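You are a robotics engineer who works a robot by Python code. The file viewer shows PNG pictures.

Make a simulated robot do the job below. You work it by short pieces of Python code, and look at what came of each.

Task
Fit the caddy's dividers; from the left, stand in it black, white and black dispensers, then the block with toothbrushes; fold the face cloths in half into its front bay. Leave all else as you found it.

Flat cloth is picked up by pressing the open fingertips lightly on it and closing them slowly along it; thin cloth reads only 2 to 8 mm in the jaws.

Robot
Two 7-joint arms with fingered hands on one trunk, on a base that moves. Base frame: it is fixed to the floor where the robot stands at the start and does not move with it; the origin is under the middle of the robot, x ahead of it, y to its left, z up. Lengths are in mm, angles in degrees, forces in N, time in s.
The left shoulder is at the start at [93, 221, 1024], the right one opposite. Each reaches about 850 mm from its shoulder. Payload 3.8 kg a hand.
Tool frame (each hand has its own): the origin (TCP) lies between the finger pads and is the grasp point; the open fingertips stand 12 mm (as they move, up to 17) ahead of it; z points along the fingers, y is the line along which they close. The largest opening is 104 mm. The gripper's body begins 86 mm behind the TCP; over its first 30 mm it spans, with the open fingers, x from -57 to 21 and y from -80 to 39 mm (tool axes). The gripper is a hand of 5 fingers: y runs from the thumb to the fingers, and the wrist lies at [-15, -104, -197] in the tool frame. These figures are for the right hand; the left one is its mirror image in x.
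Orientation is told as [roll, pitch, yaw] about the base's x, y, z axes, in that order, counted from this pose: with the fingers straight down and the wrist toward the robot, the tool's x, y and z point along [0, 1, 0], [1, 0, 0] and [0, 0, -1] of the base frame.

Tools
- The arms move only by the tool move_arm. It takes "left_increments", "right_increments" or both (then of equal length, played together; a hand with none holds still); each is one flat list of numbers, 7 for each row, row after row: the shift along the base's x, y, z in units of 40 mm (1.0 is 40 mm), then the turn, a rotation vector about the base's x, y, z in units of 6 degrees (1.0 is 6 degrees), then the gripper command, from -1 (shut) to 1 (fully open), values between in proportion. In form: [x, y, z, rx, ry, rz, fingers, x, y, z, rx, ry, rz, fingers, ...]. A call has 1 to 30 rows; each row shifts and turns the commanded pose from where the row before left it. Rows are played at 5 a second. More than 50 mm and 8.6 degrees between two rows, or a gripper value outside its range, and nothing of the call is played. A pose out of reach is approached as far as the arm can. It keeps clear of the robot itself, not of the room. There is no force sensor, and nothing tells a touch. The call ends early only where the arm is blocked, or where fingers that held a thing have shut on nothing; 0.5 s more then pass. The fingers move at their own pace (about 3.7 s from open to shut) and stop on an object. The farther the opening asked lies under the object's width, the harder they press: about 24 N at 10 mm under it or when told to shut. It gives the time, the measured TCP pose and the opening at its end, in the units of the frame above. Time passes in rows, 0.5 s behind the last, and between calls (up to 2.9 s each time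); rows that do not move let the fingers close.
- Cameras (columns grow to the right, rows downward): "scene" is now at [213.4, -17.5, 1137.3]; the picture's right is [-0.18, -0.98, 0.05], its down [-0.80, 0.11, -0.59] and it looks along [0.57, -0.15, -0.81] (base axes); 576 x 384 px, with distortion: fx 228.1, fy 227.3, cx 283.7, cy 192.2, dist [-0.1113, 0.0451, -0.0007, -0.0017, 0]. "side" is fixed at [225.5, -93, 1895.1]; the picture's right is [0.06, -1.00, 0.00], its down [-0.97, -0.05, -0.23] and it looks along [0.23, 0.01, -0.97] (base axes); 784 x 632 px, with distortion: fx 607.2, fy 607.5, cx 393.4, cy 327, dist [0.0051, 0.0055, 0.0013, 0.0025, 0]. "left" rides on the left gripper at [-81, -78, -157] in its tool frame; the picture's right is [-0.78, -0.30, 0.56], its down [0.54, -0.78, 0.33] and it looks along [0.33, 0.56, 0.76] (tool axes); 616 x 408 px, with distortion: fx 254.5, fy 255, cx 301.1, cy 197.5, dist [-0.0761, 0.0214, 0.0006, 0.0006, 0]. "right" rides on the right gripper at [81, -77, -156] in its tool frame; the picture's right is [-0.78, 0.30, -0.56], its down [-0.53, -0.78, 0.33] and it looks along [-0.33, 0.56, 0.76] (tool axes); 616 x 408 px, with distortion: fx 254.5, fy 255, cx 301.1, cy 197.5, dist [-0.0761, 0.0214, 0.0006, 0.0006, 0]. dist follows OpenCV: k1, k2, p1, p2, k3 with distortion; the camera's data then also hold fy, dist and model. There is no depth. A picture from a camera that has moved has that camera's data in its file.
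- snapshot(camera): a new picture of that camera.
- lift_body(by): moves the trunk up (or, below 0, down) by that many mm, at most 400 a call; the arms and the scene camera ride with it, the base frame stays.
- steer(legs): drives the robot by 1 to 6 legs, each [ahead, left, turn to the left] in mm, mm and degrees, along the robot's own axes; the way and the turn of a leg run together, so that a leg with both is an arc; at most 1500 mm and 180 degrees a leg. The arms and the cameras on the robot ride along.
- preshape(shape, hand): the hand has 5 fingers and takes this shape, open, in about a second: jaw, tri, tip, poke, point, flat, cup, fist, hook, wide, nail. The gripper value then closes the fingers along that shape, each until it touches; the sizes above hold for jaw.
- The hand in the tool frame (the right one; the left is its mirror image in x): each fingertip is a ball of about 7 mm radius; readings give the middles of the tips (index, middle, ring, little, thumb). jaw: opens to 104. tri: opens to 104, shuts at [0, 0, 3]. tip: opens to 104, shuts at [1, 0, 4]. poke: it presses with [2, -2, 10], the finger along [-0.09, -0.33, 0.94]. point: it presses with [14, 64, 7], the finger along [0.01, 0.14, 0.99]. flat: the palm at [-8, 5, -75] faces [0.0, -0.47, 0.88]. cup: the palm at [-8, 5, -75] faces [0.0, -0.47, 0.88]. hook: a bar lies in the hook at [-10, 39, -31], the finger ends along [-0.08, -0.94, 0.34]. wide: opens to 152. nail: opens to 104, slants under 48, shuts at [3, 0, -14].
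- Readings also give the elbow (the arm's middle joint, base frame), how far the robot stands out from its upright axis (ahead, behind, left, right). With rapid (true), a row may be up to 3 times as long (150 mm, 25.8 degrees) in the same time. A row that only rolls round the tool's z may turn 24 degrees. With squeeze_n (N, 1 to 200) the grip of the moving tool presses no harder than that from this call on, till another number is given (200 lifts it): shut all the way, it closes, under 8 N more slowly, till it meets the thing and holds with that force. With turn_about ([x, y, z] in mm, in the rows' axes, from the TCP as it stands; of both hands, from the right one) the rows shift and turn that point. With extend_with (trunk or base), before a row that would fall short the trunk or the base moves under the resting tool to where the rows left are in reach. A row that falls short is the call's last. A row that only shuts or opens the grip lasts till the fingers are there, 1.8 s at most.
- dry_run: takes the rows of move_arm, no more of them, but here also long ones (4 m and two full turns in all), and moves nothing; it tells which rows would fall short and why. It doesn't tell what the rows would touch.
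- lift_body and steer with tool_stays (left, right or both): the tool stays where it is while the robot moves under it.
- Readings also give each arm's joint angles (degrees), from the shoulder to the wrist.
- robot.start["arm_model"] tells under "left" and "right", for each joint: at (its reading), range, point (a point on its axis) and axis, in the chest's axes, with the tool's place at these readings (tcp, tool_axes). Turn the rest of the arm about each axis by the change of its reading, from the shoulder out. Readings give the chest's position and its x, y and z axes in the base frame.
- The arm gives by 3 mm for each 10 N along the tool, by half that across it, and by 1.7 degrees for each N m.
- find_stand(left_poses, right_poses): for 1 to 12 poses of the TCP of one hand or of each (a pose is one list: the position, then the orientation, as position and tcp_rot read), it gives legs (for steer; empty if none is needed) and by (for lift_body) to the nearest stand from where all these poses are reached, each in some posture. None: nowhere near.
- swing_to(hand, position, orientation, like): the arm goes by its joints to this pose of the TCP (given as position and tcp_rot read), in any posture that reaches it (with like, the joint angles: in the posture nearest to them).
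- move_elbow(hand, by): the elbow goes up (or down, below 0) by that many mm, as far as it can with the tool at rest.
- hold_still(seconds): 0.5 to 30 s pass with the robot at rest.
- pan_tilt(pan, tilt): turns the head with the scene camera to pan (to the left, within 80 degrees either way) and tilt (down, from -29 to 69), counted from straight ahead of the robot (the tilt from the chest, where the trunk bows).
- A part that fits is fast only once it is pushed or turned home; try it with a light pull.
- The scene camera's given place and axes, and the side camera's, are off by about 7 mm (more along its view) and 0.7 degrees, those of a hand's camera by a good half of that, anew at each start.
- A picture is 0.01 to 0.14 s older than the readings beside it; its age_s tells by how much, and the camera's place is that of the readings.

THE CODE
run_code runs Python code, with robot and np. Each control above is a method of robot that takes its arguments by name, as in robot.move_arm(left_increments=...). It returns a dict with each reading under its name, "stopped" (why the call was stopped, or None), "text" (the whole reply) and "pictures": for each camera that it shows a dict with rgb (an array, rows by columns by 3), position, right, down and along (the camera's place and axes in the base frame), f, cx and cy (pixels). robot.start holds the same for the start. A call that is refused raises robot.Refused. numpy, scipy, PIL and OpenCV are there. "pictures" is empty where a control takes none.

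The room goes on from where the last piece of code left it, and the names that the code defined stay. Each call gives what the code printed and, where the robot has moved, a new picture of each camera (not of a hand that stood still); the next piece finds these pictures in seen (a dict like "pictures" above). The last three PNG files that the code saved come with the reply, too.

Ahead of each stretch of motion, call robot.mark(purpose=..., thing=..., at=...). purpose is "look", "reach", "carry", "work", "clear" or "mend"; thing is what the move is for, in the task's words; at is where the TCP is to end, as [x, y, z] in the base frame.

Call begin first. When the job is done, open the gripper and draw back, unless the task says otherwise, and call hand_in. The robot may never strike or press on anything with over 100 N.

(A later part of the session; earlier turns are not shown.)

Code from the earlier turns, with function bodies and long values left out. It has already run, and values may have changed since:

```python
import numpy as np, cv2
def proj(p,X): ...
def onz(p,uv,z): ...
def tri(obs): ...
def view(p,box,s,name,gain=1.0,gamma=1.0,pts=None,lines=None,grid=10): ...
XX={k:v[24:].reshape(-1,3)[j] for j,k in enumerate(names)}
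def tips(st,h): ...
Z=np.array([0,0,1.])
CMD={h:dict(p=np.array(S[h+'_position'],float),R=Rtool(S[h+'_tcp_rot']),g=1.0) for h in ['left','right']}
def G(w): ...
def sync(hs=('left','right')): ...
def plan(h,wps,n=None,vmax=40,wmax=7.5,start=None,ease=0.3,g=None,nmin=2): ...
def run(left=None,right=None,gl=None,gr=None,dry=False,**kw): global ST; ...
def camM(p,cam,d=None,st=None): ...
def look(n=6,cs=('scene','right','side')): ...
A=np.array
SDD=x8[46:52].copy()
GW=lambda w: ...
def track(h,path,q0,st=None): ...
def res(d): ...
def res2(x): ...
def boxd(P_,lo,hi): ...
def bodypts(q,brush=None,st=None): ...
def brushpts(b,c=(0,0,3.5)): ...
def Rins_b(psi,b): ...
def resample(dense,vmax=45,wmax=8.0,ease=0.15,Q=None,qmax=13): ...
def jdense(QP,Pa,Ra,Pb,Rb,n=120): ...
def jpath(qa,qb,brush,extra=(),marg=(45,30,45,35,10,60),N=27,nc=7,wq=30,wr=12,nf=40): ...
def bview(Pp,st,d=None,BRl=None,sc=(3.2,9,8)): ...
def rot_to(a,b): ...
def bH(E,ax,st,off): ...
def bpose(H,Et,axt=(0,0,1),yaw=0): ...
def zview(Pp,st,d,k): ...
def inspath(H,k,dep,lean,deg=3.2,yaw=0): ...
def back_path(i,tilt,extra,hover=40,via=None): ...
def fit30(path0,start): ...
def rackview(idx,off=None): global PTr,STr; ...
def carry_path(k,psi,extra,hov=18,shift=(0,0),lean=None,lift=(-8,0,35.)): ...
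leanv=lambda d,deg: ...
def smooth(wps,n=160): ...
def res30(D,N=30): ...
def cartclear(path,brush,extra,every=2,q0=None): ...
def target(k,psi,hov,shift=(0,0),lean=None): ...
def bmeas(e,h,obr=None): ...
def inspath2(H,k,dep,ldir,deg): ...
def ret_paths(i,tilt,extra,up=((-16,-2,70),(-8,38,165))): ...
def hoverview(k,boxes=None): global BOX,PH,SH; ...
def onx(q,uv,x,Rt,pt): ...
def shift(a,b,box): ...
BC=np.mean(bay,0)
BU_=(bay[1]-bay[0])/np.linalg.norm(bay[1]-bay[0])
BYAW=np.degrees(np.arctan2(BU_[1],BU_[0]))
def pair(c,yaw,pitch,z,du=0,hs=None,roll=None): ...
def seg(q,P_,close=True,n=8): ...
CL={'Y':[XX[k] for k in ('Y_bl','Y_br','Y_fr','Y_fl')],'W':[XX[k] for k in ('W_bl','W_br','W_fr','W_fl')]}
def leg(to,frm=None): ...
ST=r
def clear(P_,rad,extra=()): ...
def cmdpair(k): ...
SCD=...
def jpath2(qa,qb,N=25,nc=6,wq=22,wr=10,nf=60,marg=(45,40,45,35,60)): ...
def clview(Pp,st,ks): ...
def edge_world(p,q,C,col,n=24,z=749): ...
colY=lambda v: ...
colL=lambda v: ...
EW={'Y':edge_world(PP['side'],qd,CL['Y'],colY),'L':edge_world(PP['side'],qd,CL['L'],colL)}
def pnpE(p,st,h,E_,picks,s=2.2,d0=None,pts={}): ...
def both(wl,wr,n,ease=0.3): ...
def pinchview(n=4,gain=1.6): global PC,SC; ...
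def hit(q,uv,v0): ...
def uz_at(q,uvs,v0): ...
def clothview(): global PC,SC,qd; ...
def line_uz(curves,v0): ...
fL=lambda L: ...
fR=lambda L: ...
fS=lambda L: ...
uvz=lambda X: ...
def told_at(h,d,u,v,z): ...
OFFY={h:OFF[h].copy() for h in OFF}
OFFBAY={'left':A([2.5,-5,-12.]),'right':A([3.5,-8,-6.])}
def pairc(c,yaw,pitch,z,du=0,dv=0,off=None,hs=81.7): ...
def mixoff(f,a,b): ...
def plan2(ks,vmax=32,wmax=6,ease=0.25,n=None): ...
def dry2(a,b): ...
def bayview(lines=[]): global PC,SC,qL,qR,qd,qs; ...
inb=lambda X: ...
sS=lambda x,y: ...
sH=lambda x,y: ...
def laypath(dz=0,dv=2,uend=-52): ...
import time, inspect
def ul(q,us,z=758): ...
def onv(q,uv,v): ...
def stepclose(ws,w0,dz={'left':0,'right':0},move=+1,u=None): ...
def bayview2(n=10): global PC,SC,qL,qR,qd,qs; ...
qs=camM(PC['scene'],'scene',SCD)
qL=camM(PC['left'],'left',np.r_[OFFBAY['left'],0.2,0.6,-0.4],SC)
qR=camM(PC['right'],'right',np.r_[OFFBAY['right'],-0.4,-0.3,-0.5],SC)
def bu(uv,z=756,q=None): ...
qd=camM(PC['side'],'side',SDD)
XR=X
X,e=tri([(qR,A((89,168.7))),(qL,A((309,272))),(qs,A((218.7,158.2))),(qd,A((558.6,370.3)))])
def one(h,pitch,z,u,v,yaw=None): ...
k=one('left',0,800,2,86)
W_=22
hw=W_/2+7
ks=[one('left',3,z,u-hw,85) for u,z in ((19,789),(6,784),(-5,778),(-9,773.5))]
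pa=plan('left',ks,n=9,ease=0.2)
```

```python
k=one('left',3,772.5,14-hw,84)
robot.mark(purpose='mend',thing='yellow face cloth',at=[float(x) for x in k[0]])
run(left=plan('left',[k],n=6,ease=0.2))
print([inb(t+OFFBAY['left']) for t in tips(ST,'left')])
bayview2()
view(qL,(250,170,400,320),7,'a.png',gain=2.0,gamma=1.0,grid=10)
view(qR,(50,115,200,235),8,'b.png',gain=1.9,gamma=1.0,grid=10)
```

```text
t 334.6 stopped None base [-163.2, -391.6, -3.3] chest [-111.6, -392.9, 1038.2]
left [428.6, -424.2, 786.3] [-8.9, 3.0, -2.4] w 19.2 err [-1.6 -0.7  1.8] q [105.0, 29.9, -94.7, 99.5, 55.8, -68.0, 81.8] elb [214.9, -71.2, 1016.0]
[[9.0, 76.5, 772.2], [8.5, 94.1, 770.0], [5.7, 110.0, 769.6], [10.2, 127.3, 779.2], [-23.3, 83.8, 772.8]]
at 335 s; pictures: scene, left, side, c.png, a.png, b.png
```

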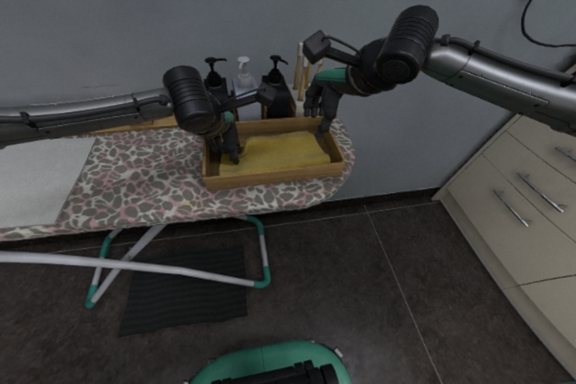

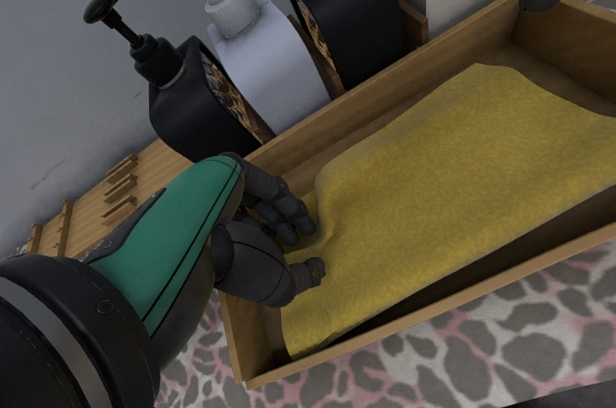

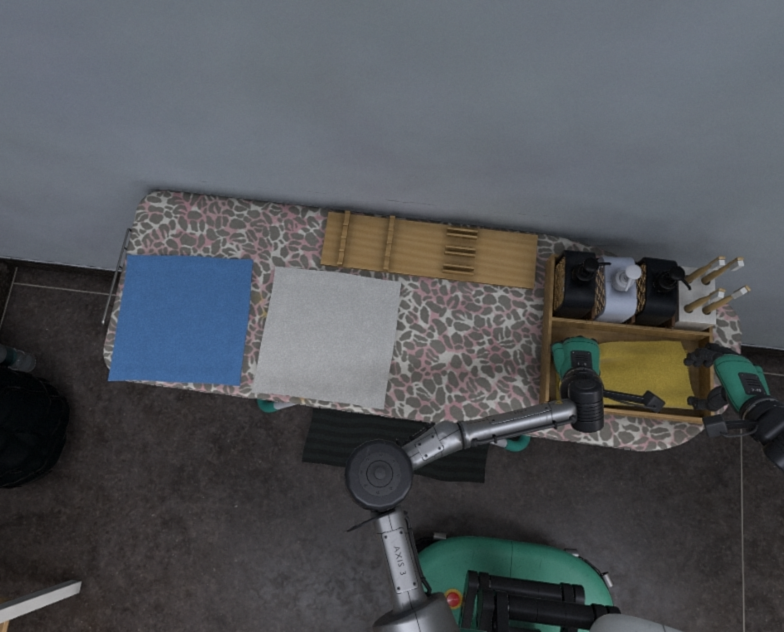

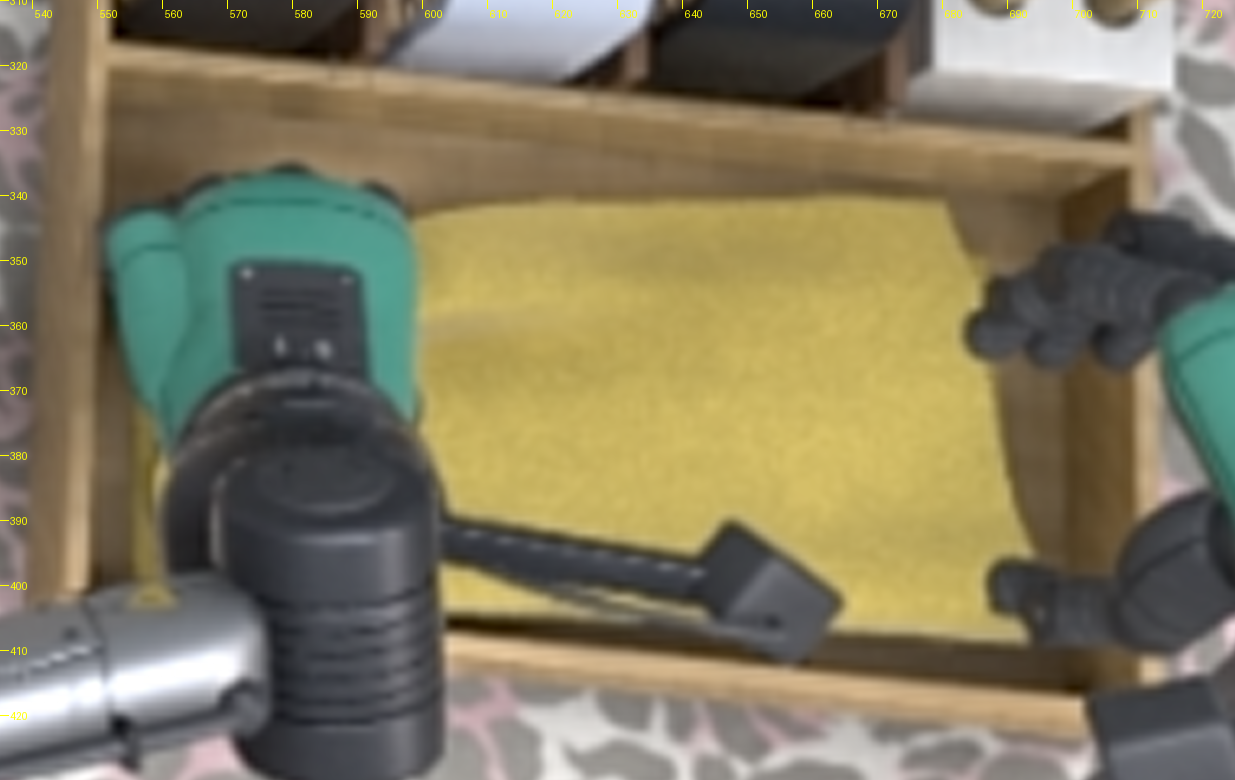

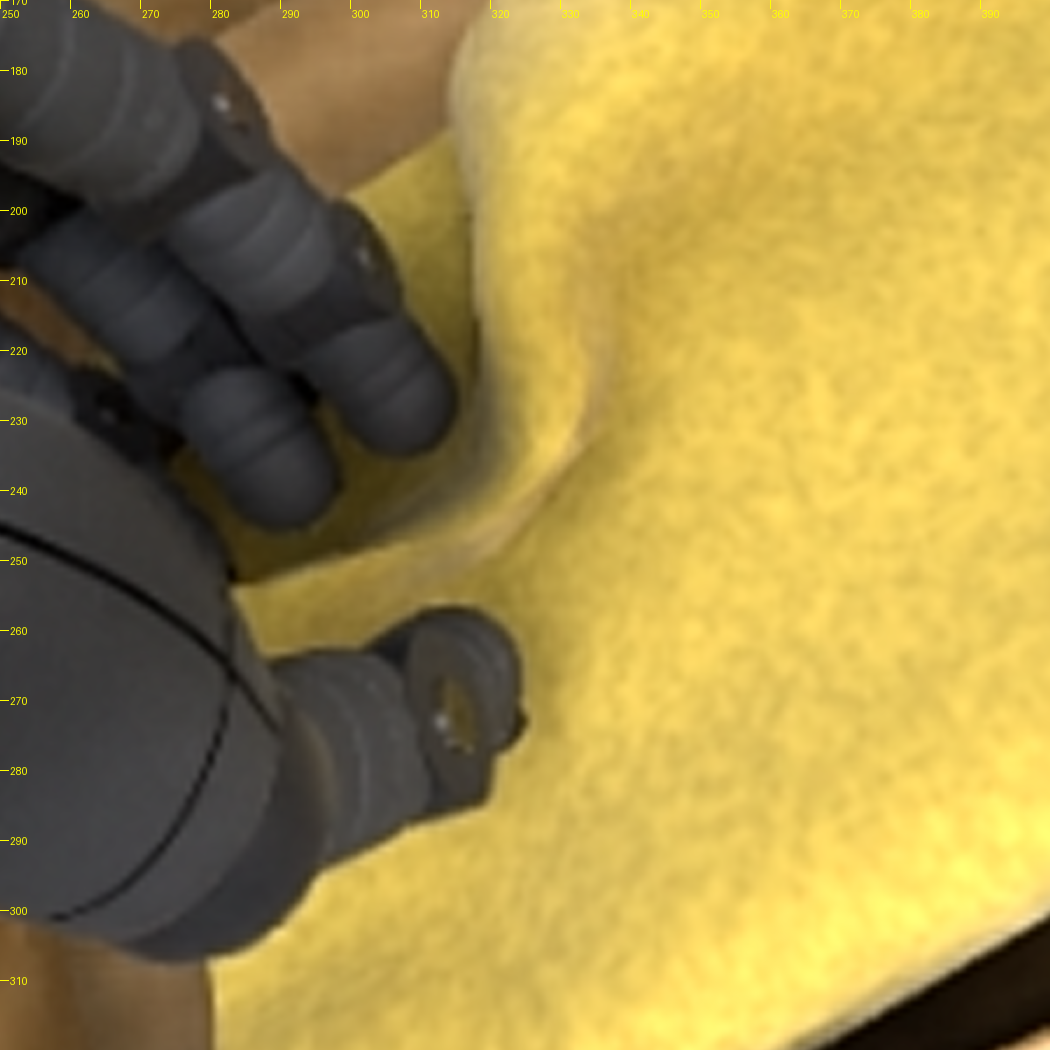

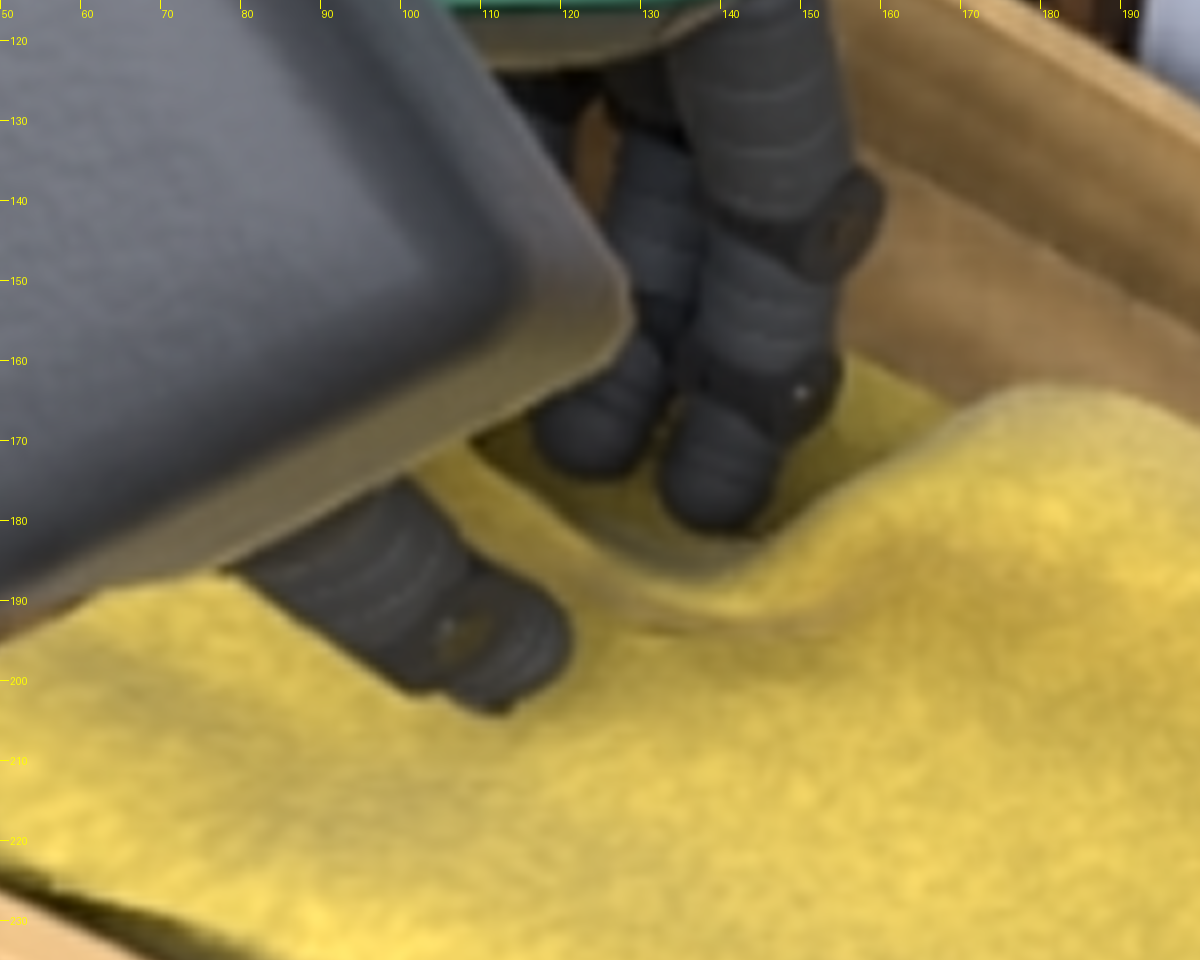

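```python
def stepone(h,ws,w0,move,dz=0):
    g=G if h=='left' else GW
    o=[(CMD[h]['p']+move*BU_*(w0-w)/2+dz*Z,CMD[h]['R'].copy()) for w in ws]
    return run(**{h:o,'g'+h[0]:[g(w) for w in ws]})
robot.mark(purpose='mend',thing='yellow face cloth',at=[float(x) for x in CMD['left']['p']+BU_*8])
stepone('left',[26,30,34,38,38],22,-1,dz=-0.5)
print([inb(t+OFFBAY['left']) for t in tips(ST,'left')])
bayview2()
view(qL,(250,170,400,320),7,'a.png',gain=2.0,gamma=1.0,grid=10)
view(qR,(70,115,220,235),8,'b.png',gain=1.9,gamma=1.0,grid=10)
```

```text
t 336.1 stopped None base [-163.2, -391.6, -3.3] chest [-112.1, -393.0, 1038.3]
left [436.0, -424.6, 787.3] [-8.9, 2.7, -2.5] w 41.7 err [-2.2 -0.7  3.3] q [104.8, 29.4, -94.5, 97.9, 55.8, -67.4, 80.8] elb [216.0, -73.1, 1015.1]
[[29.6, 76.9, 771.3], [25.3, 93.8, 770.8], [30.6, 110.1, 769.1], [27.8, 127.1, 779.3], [-27.6, 83.1, 773.0]]
at 337 s; pictures: scene, left, side, c.png, a.png, b.png
```

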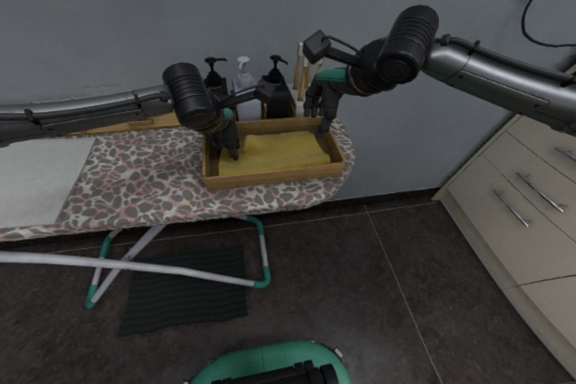

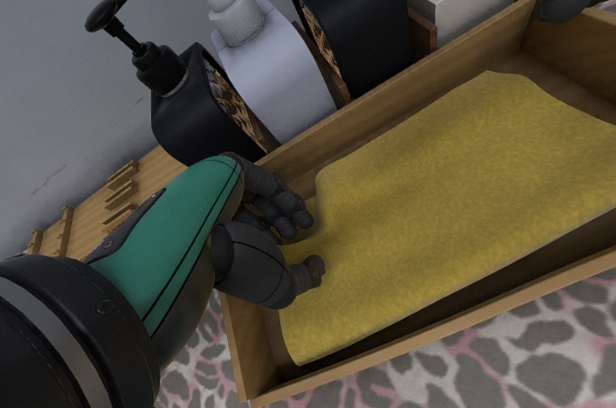

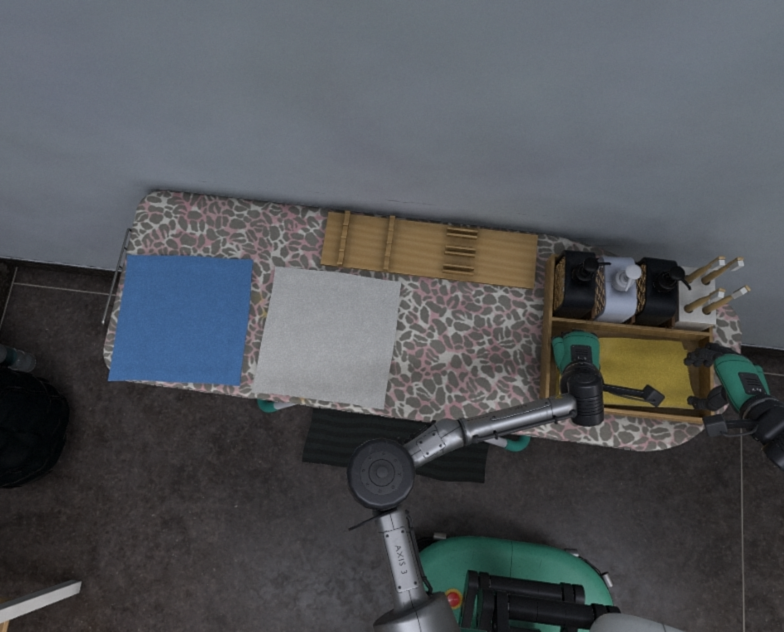

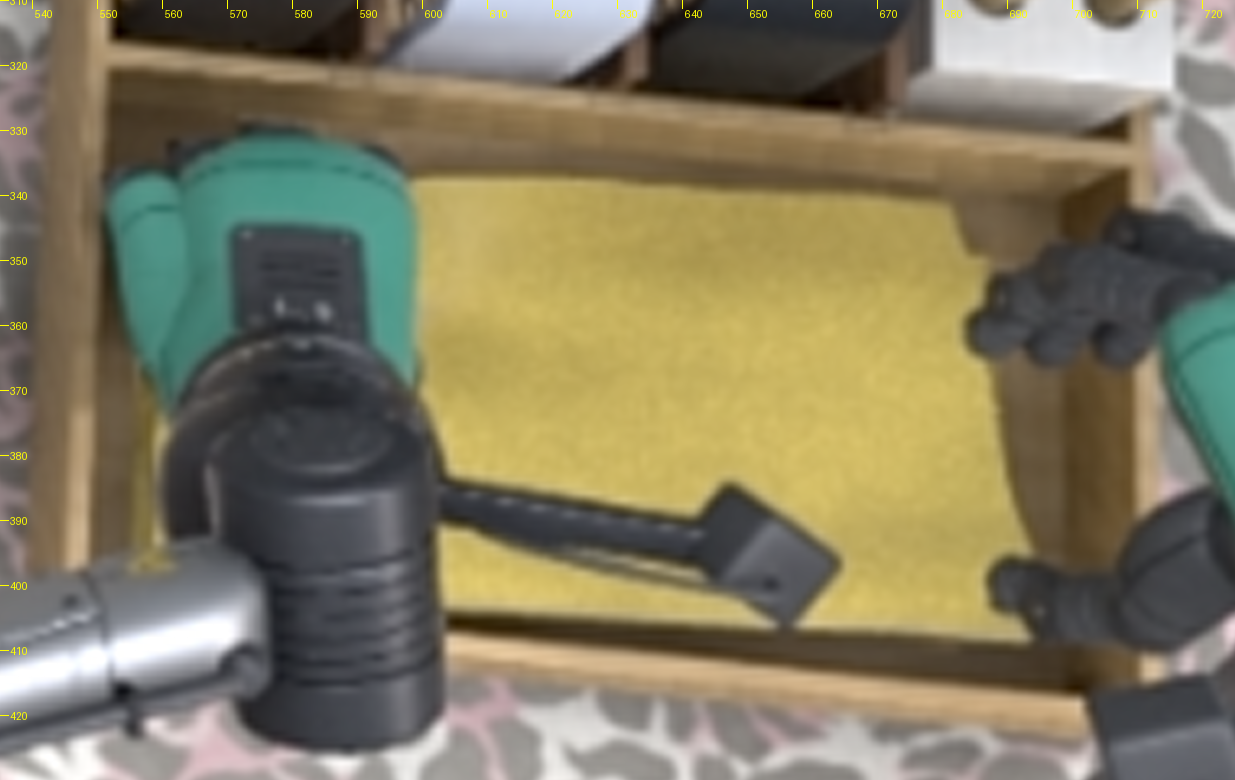

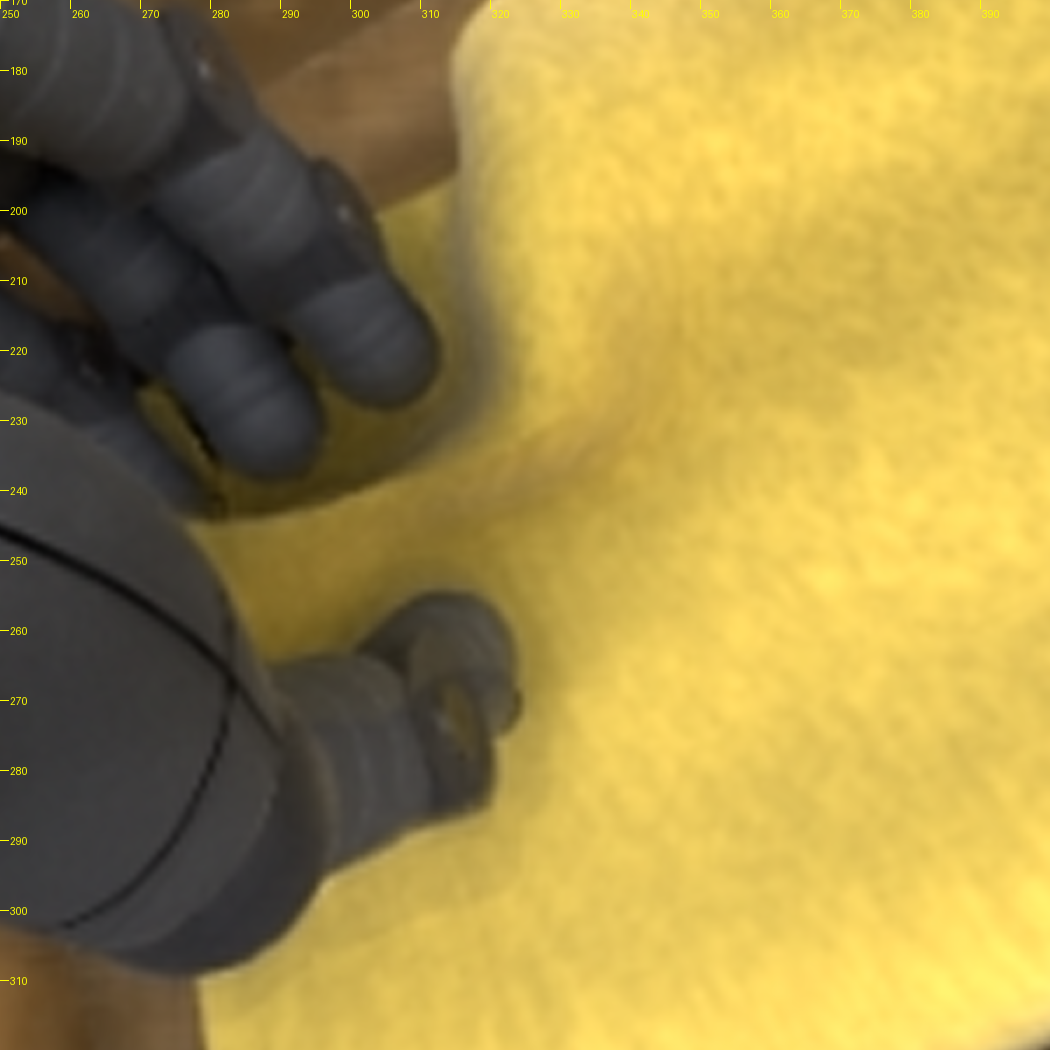

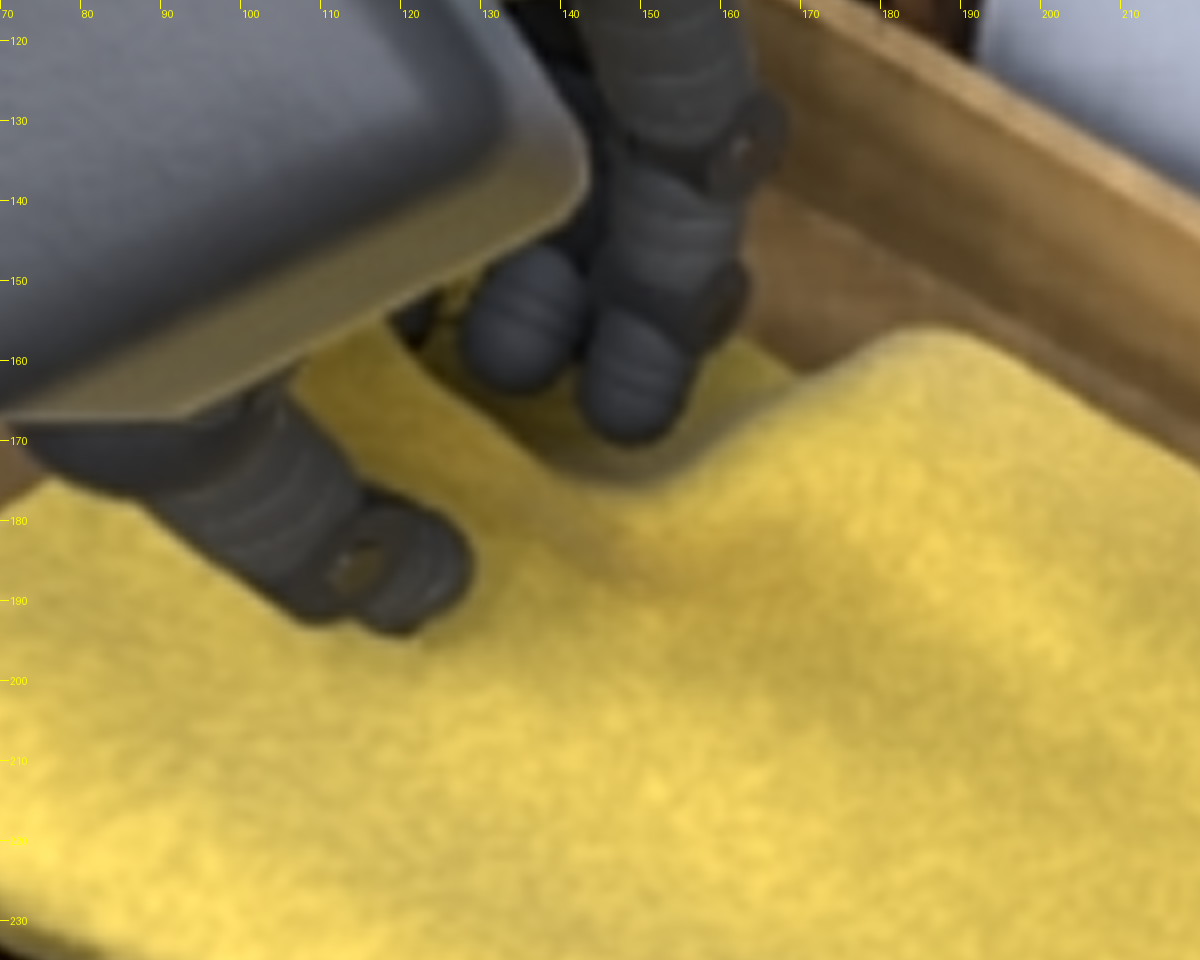

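```python
print(inb(CMD['left']['p']+OFFBAY['left']))
ks=[one('left',0.5,771.7,3,84),one('left',-1,771.5,3,84)]+[one('left',-1,771.5,3-0.5*i,84+0.8*i) for i in (1,2,3,4,4)]
ws=[38,38,43,48,53,57,57]
up=plan('left',[one('left',-1,800,-2,87),one('left',-2,860,-45,81.7)],n=6,start=dict(p=ks[-1][0],R=ks[-1][1]))
robot.mark(purpose='mend',thing='yellow face cloth',at=[float(x) for x in up[-1][0]])
run(left=ks+up,gl=[G(w) for w in ws+[57]*6])
bayview2()
```

```text
[4.0, 84.0, 772.0]
t 340.7 stopped None base [-163.2, -391.6, -3.3] chest [-109.8, -393.1, 1036.4]
left [389.0, -424.8, 872.2] [-9.2, -1.9, -2.4] w 56.8 err [-0.2 -0.7  0.2] q [113.6, 33.7, -90.7, 112.6, 58.5, -76.9, 87.2] elb [207.2, -52.9, 1054.9]
at 341 s; pictures: scene, left, side, c.png, a.png, b.png
```

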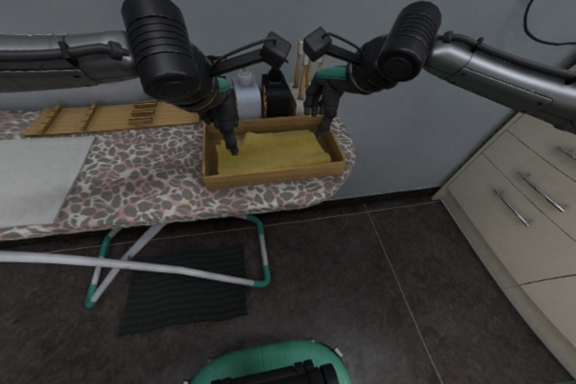

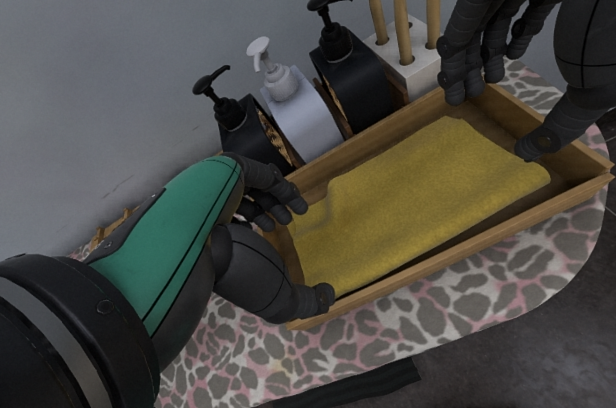

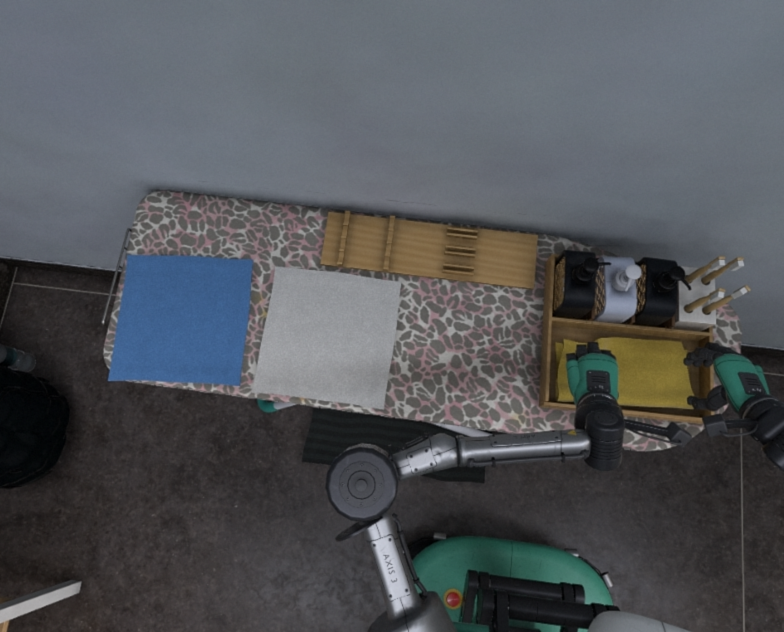

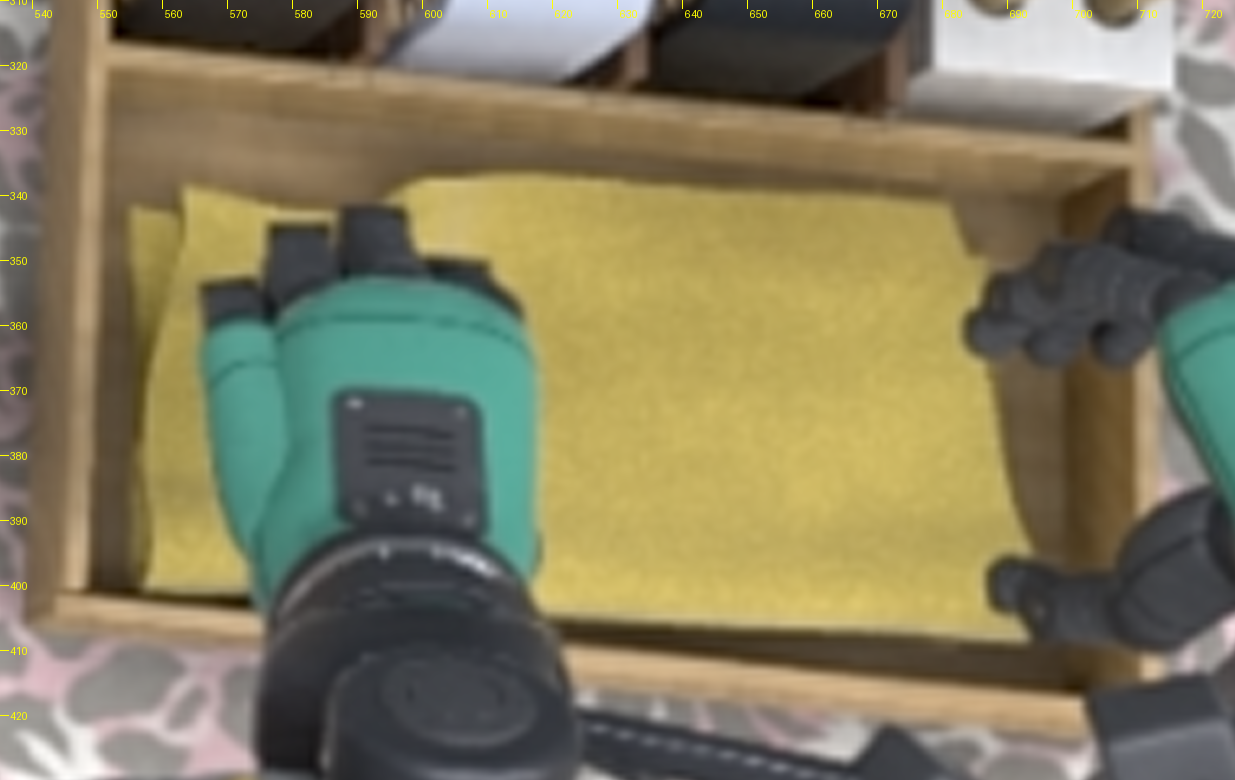

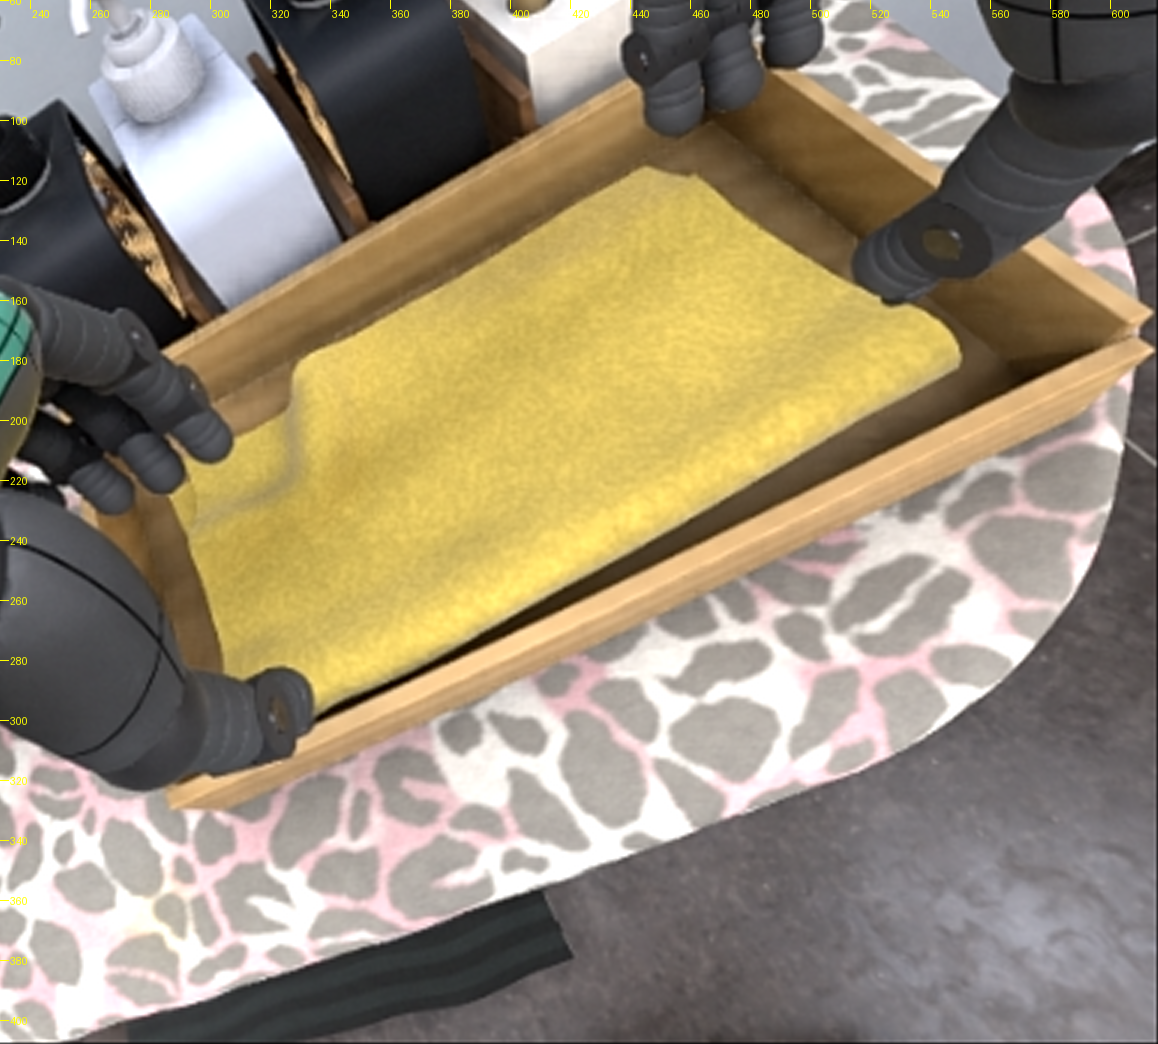

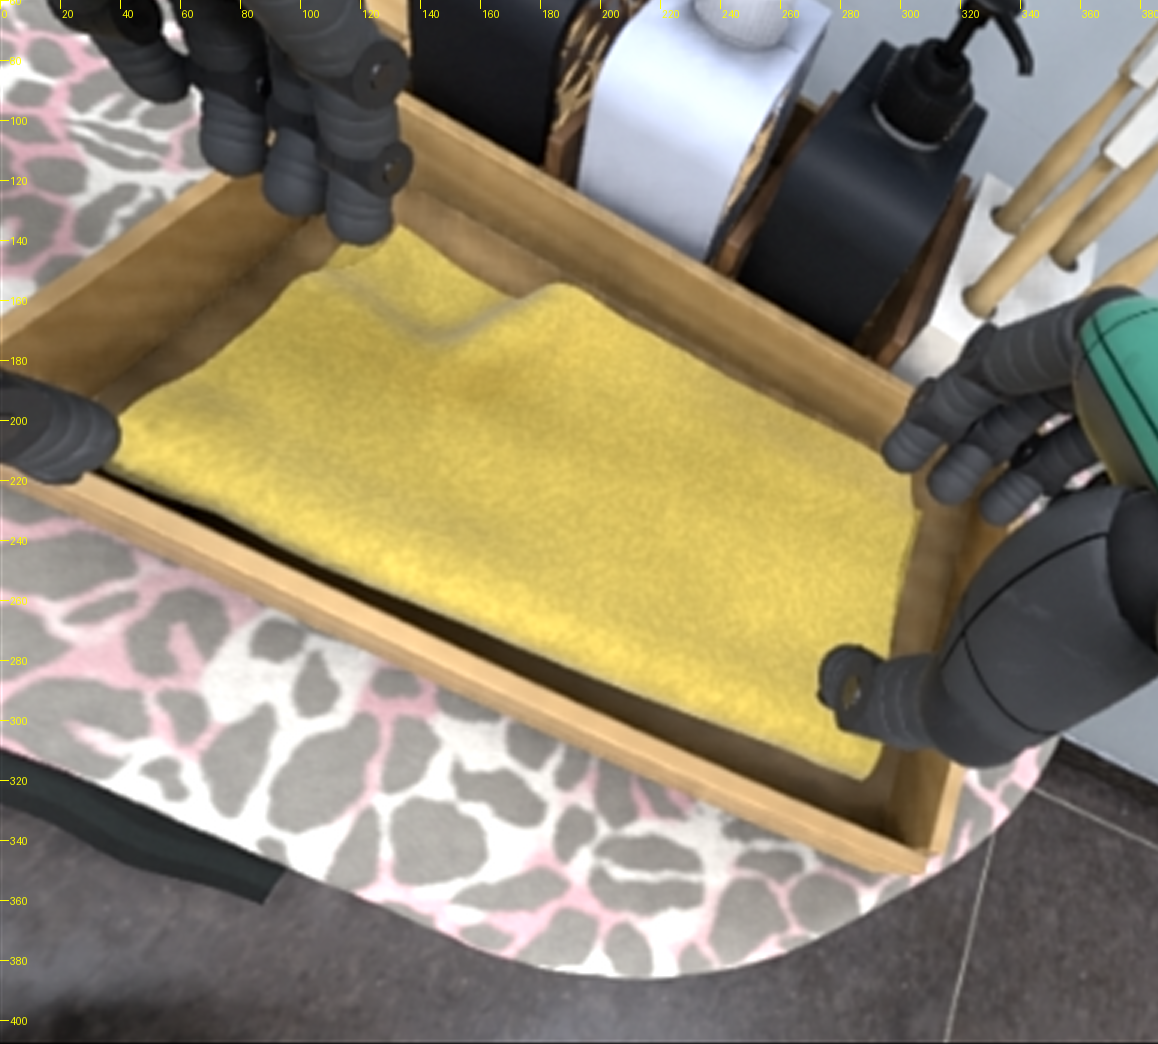

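```python
PD=look(12,('side',)); qd=camM(PD['side'],'side',SDD)
view(qd,(240,255,415,420),6.2,'a.png',gain=1.3,gamma=0.9,grid=10,pts=np.concatenate([seg(qd,CL['W'],n=12)]))
print(CL['W'],{k:XX[k] for k in XX if k.startswith('W_')}, EW.keys())
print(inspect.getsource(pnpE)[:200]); print(OFFY, SCD, SDD)
```

```text
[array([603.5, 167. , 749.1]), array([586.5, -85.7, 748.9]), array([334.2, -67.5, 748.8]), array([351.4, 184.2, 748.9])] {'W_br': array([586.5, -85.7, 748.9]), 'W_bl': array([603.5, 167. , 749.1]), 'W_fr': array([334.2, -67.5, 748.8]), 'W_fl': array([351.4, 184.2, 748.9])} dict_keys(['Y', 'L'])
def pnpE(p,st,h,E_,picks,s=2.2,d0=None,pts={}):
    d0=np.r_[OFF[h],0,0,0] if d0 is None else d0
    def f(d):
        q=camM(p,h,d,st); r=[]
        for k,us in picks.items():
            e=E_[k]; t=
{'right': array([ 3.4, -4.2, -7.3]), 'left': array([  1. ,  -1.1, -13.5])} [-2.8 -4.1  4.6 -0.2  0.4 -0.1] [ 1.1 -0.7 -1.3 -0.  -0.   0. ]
at 341 s; pictures: a.png
```

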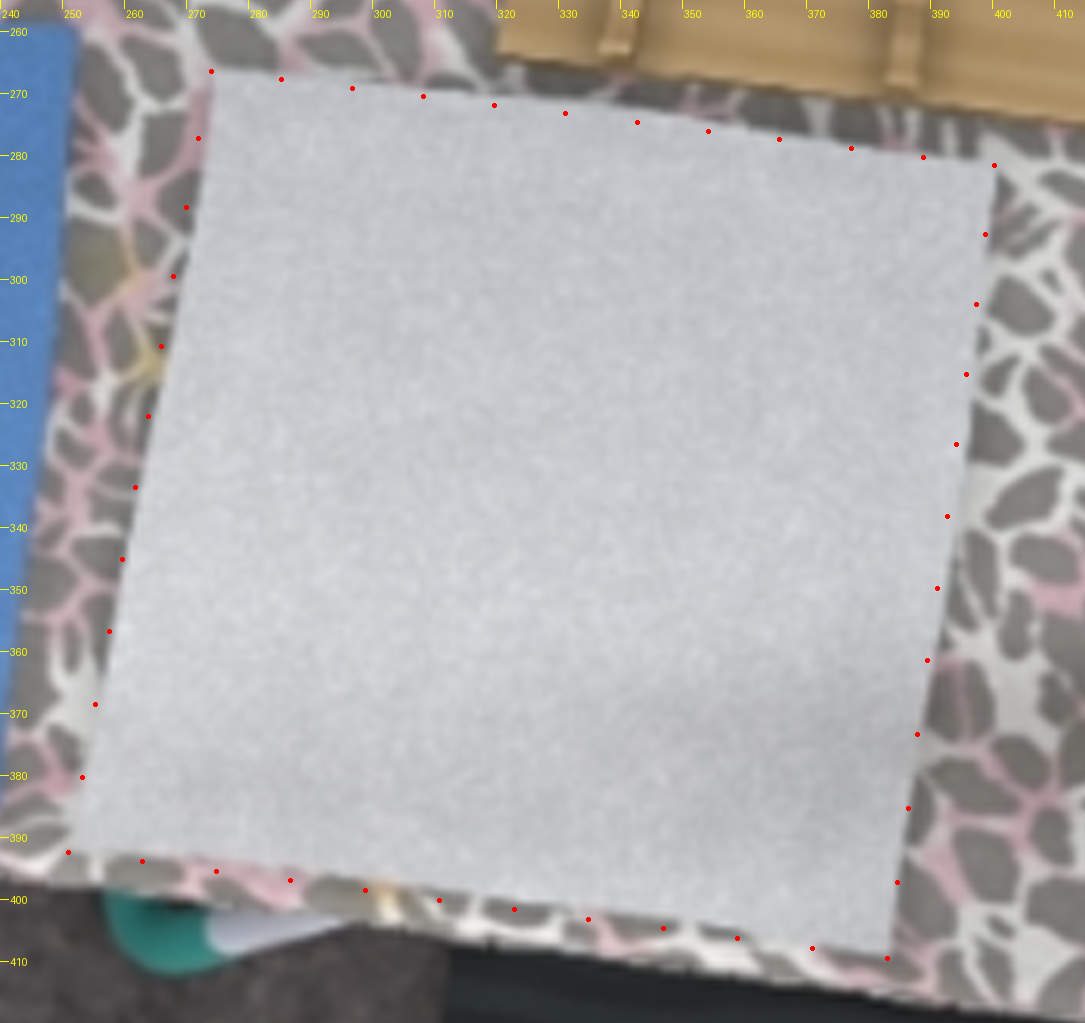

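```python
WYAW=-3.85; uW=A([np.cos(np.radians(WYAW)),np.sin(np.radians(WYAW)),0]); vW=np.cross(Z,uW)
WC=np.mean(CL['W'],0)+2.5*uW-2.5*vW; print(WC)
kW=pairc(WC,WYAW,-1.7,790,du=5,off=OFFY,hs=82)
robot.mark(purpose='reach',thing='white face cloth',at=[float(x) for x in kW['right'][0]])
lg=leg((-150,-110,-3.3)); print(lg)
r=robot.steer(legs=[lg]); ST=r; sync(); print(r['stopped'],r['robot x, y, heading'],r['left_position'],r['right_position'])
a,b=plan2([pairc(WC,WYAW,-1.7,840,du=-20,dv=-70,off=OFFY,hs=82),kW],vmax=40); print(len(a))
run(left=a,right=b,dry=True)
```

```text
[471.2  46.8 748.9]
[-3.031918012508985, 281.89290071437665, 0.0]
None [-149.8, -111.4, -3.2] [402.9, -148.5, 871.3] [415.1, -308.6, 864.7]
11
every row is in reach
left fingertips at the last pose, as now bent (base frame): [[515.0, 121.0, 802.0], [517.0, 138.0, 799.0], [519.0, 155.0, 801.0], [521.0, 171.0, 810.0], [444.0, 132.0, 800.0]]
right fingertips at the last pose, as now bent (base frame): [[500.0, -26.0, 796.0], [499.0, -42.0, 793.0], [499.0, -60.0, 794.0], [500.0, -76.0, 804.0], [435.0, -28.0, 794.0]]
at 343 s; pictures: scene, right, left, side
```

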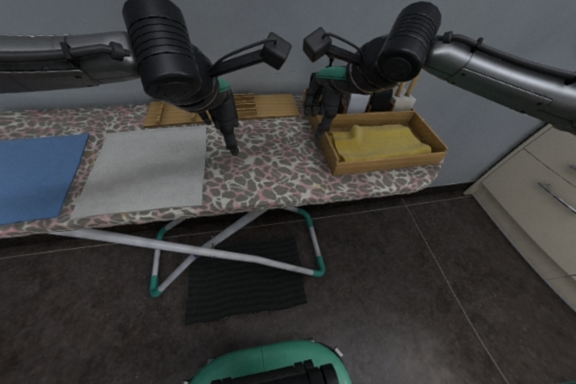

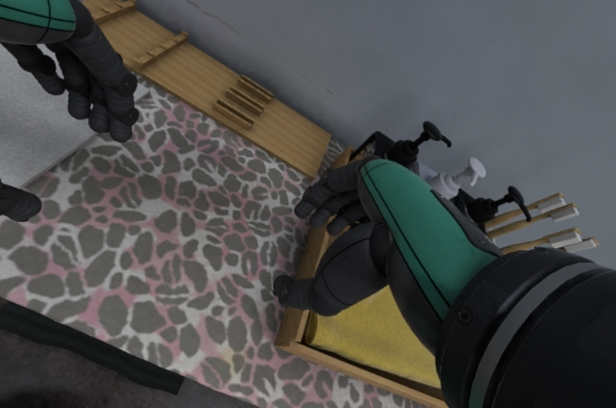

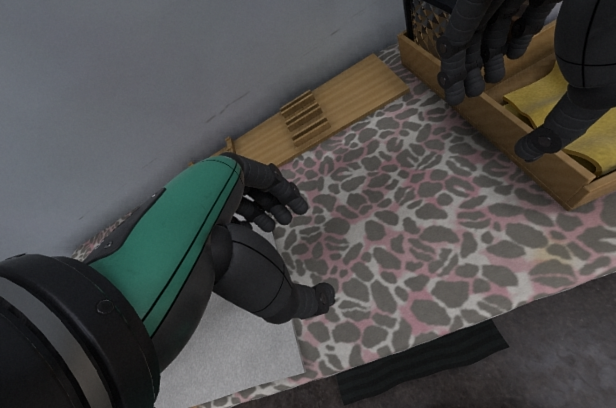

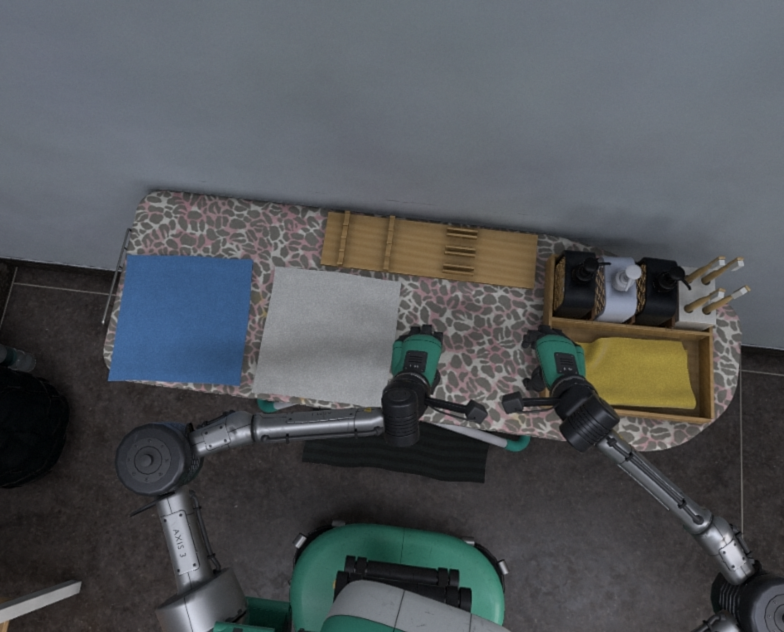

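```python
OFF={h:OFFY[h].copy() for h in OFFY}
run(left=a,right=b,gl=G(64),gr=GW(64))
PW=look(6,('left','right','scene','side')); SW=ST
clview(PW,SW,['W_bl','W_br','W_fr','W_fl'])
```

```text
t 346.0 stopped None base [-149.8, -111.5, -3.2] chest [-96.4, -116.3, 1036.4]
left [480.5, 130.1, 803.2] [-9.2, -1.6, -4.0] w 63.2 err [-0.2  0.7 -0.3] q [104.2, 70.4, -91.9, 104.2, 70.0, -49.8, 43.5] elb [96.0, 359.1, 1018.0]
right [467.4, -31.0, 797.0] [9.3, -1.8, -3.4] w 62.1 err [ 0.1  0.1 -0.3] q [98.0, 8.4, -85.9, 82.8, 44.8, -74.0, 81.6] elb [217.0, -370.0, 982.0]
left {'W_bl': [559.0, 403.0], 'W_br': [1010.0, 138.0]}
right {'W_bl': [325.0, 150.0], 'W_br': [755.0, 412.0]}
at 346 s; pictures: scene, right, left, side, a.png, b.png
```

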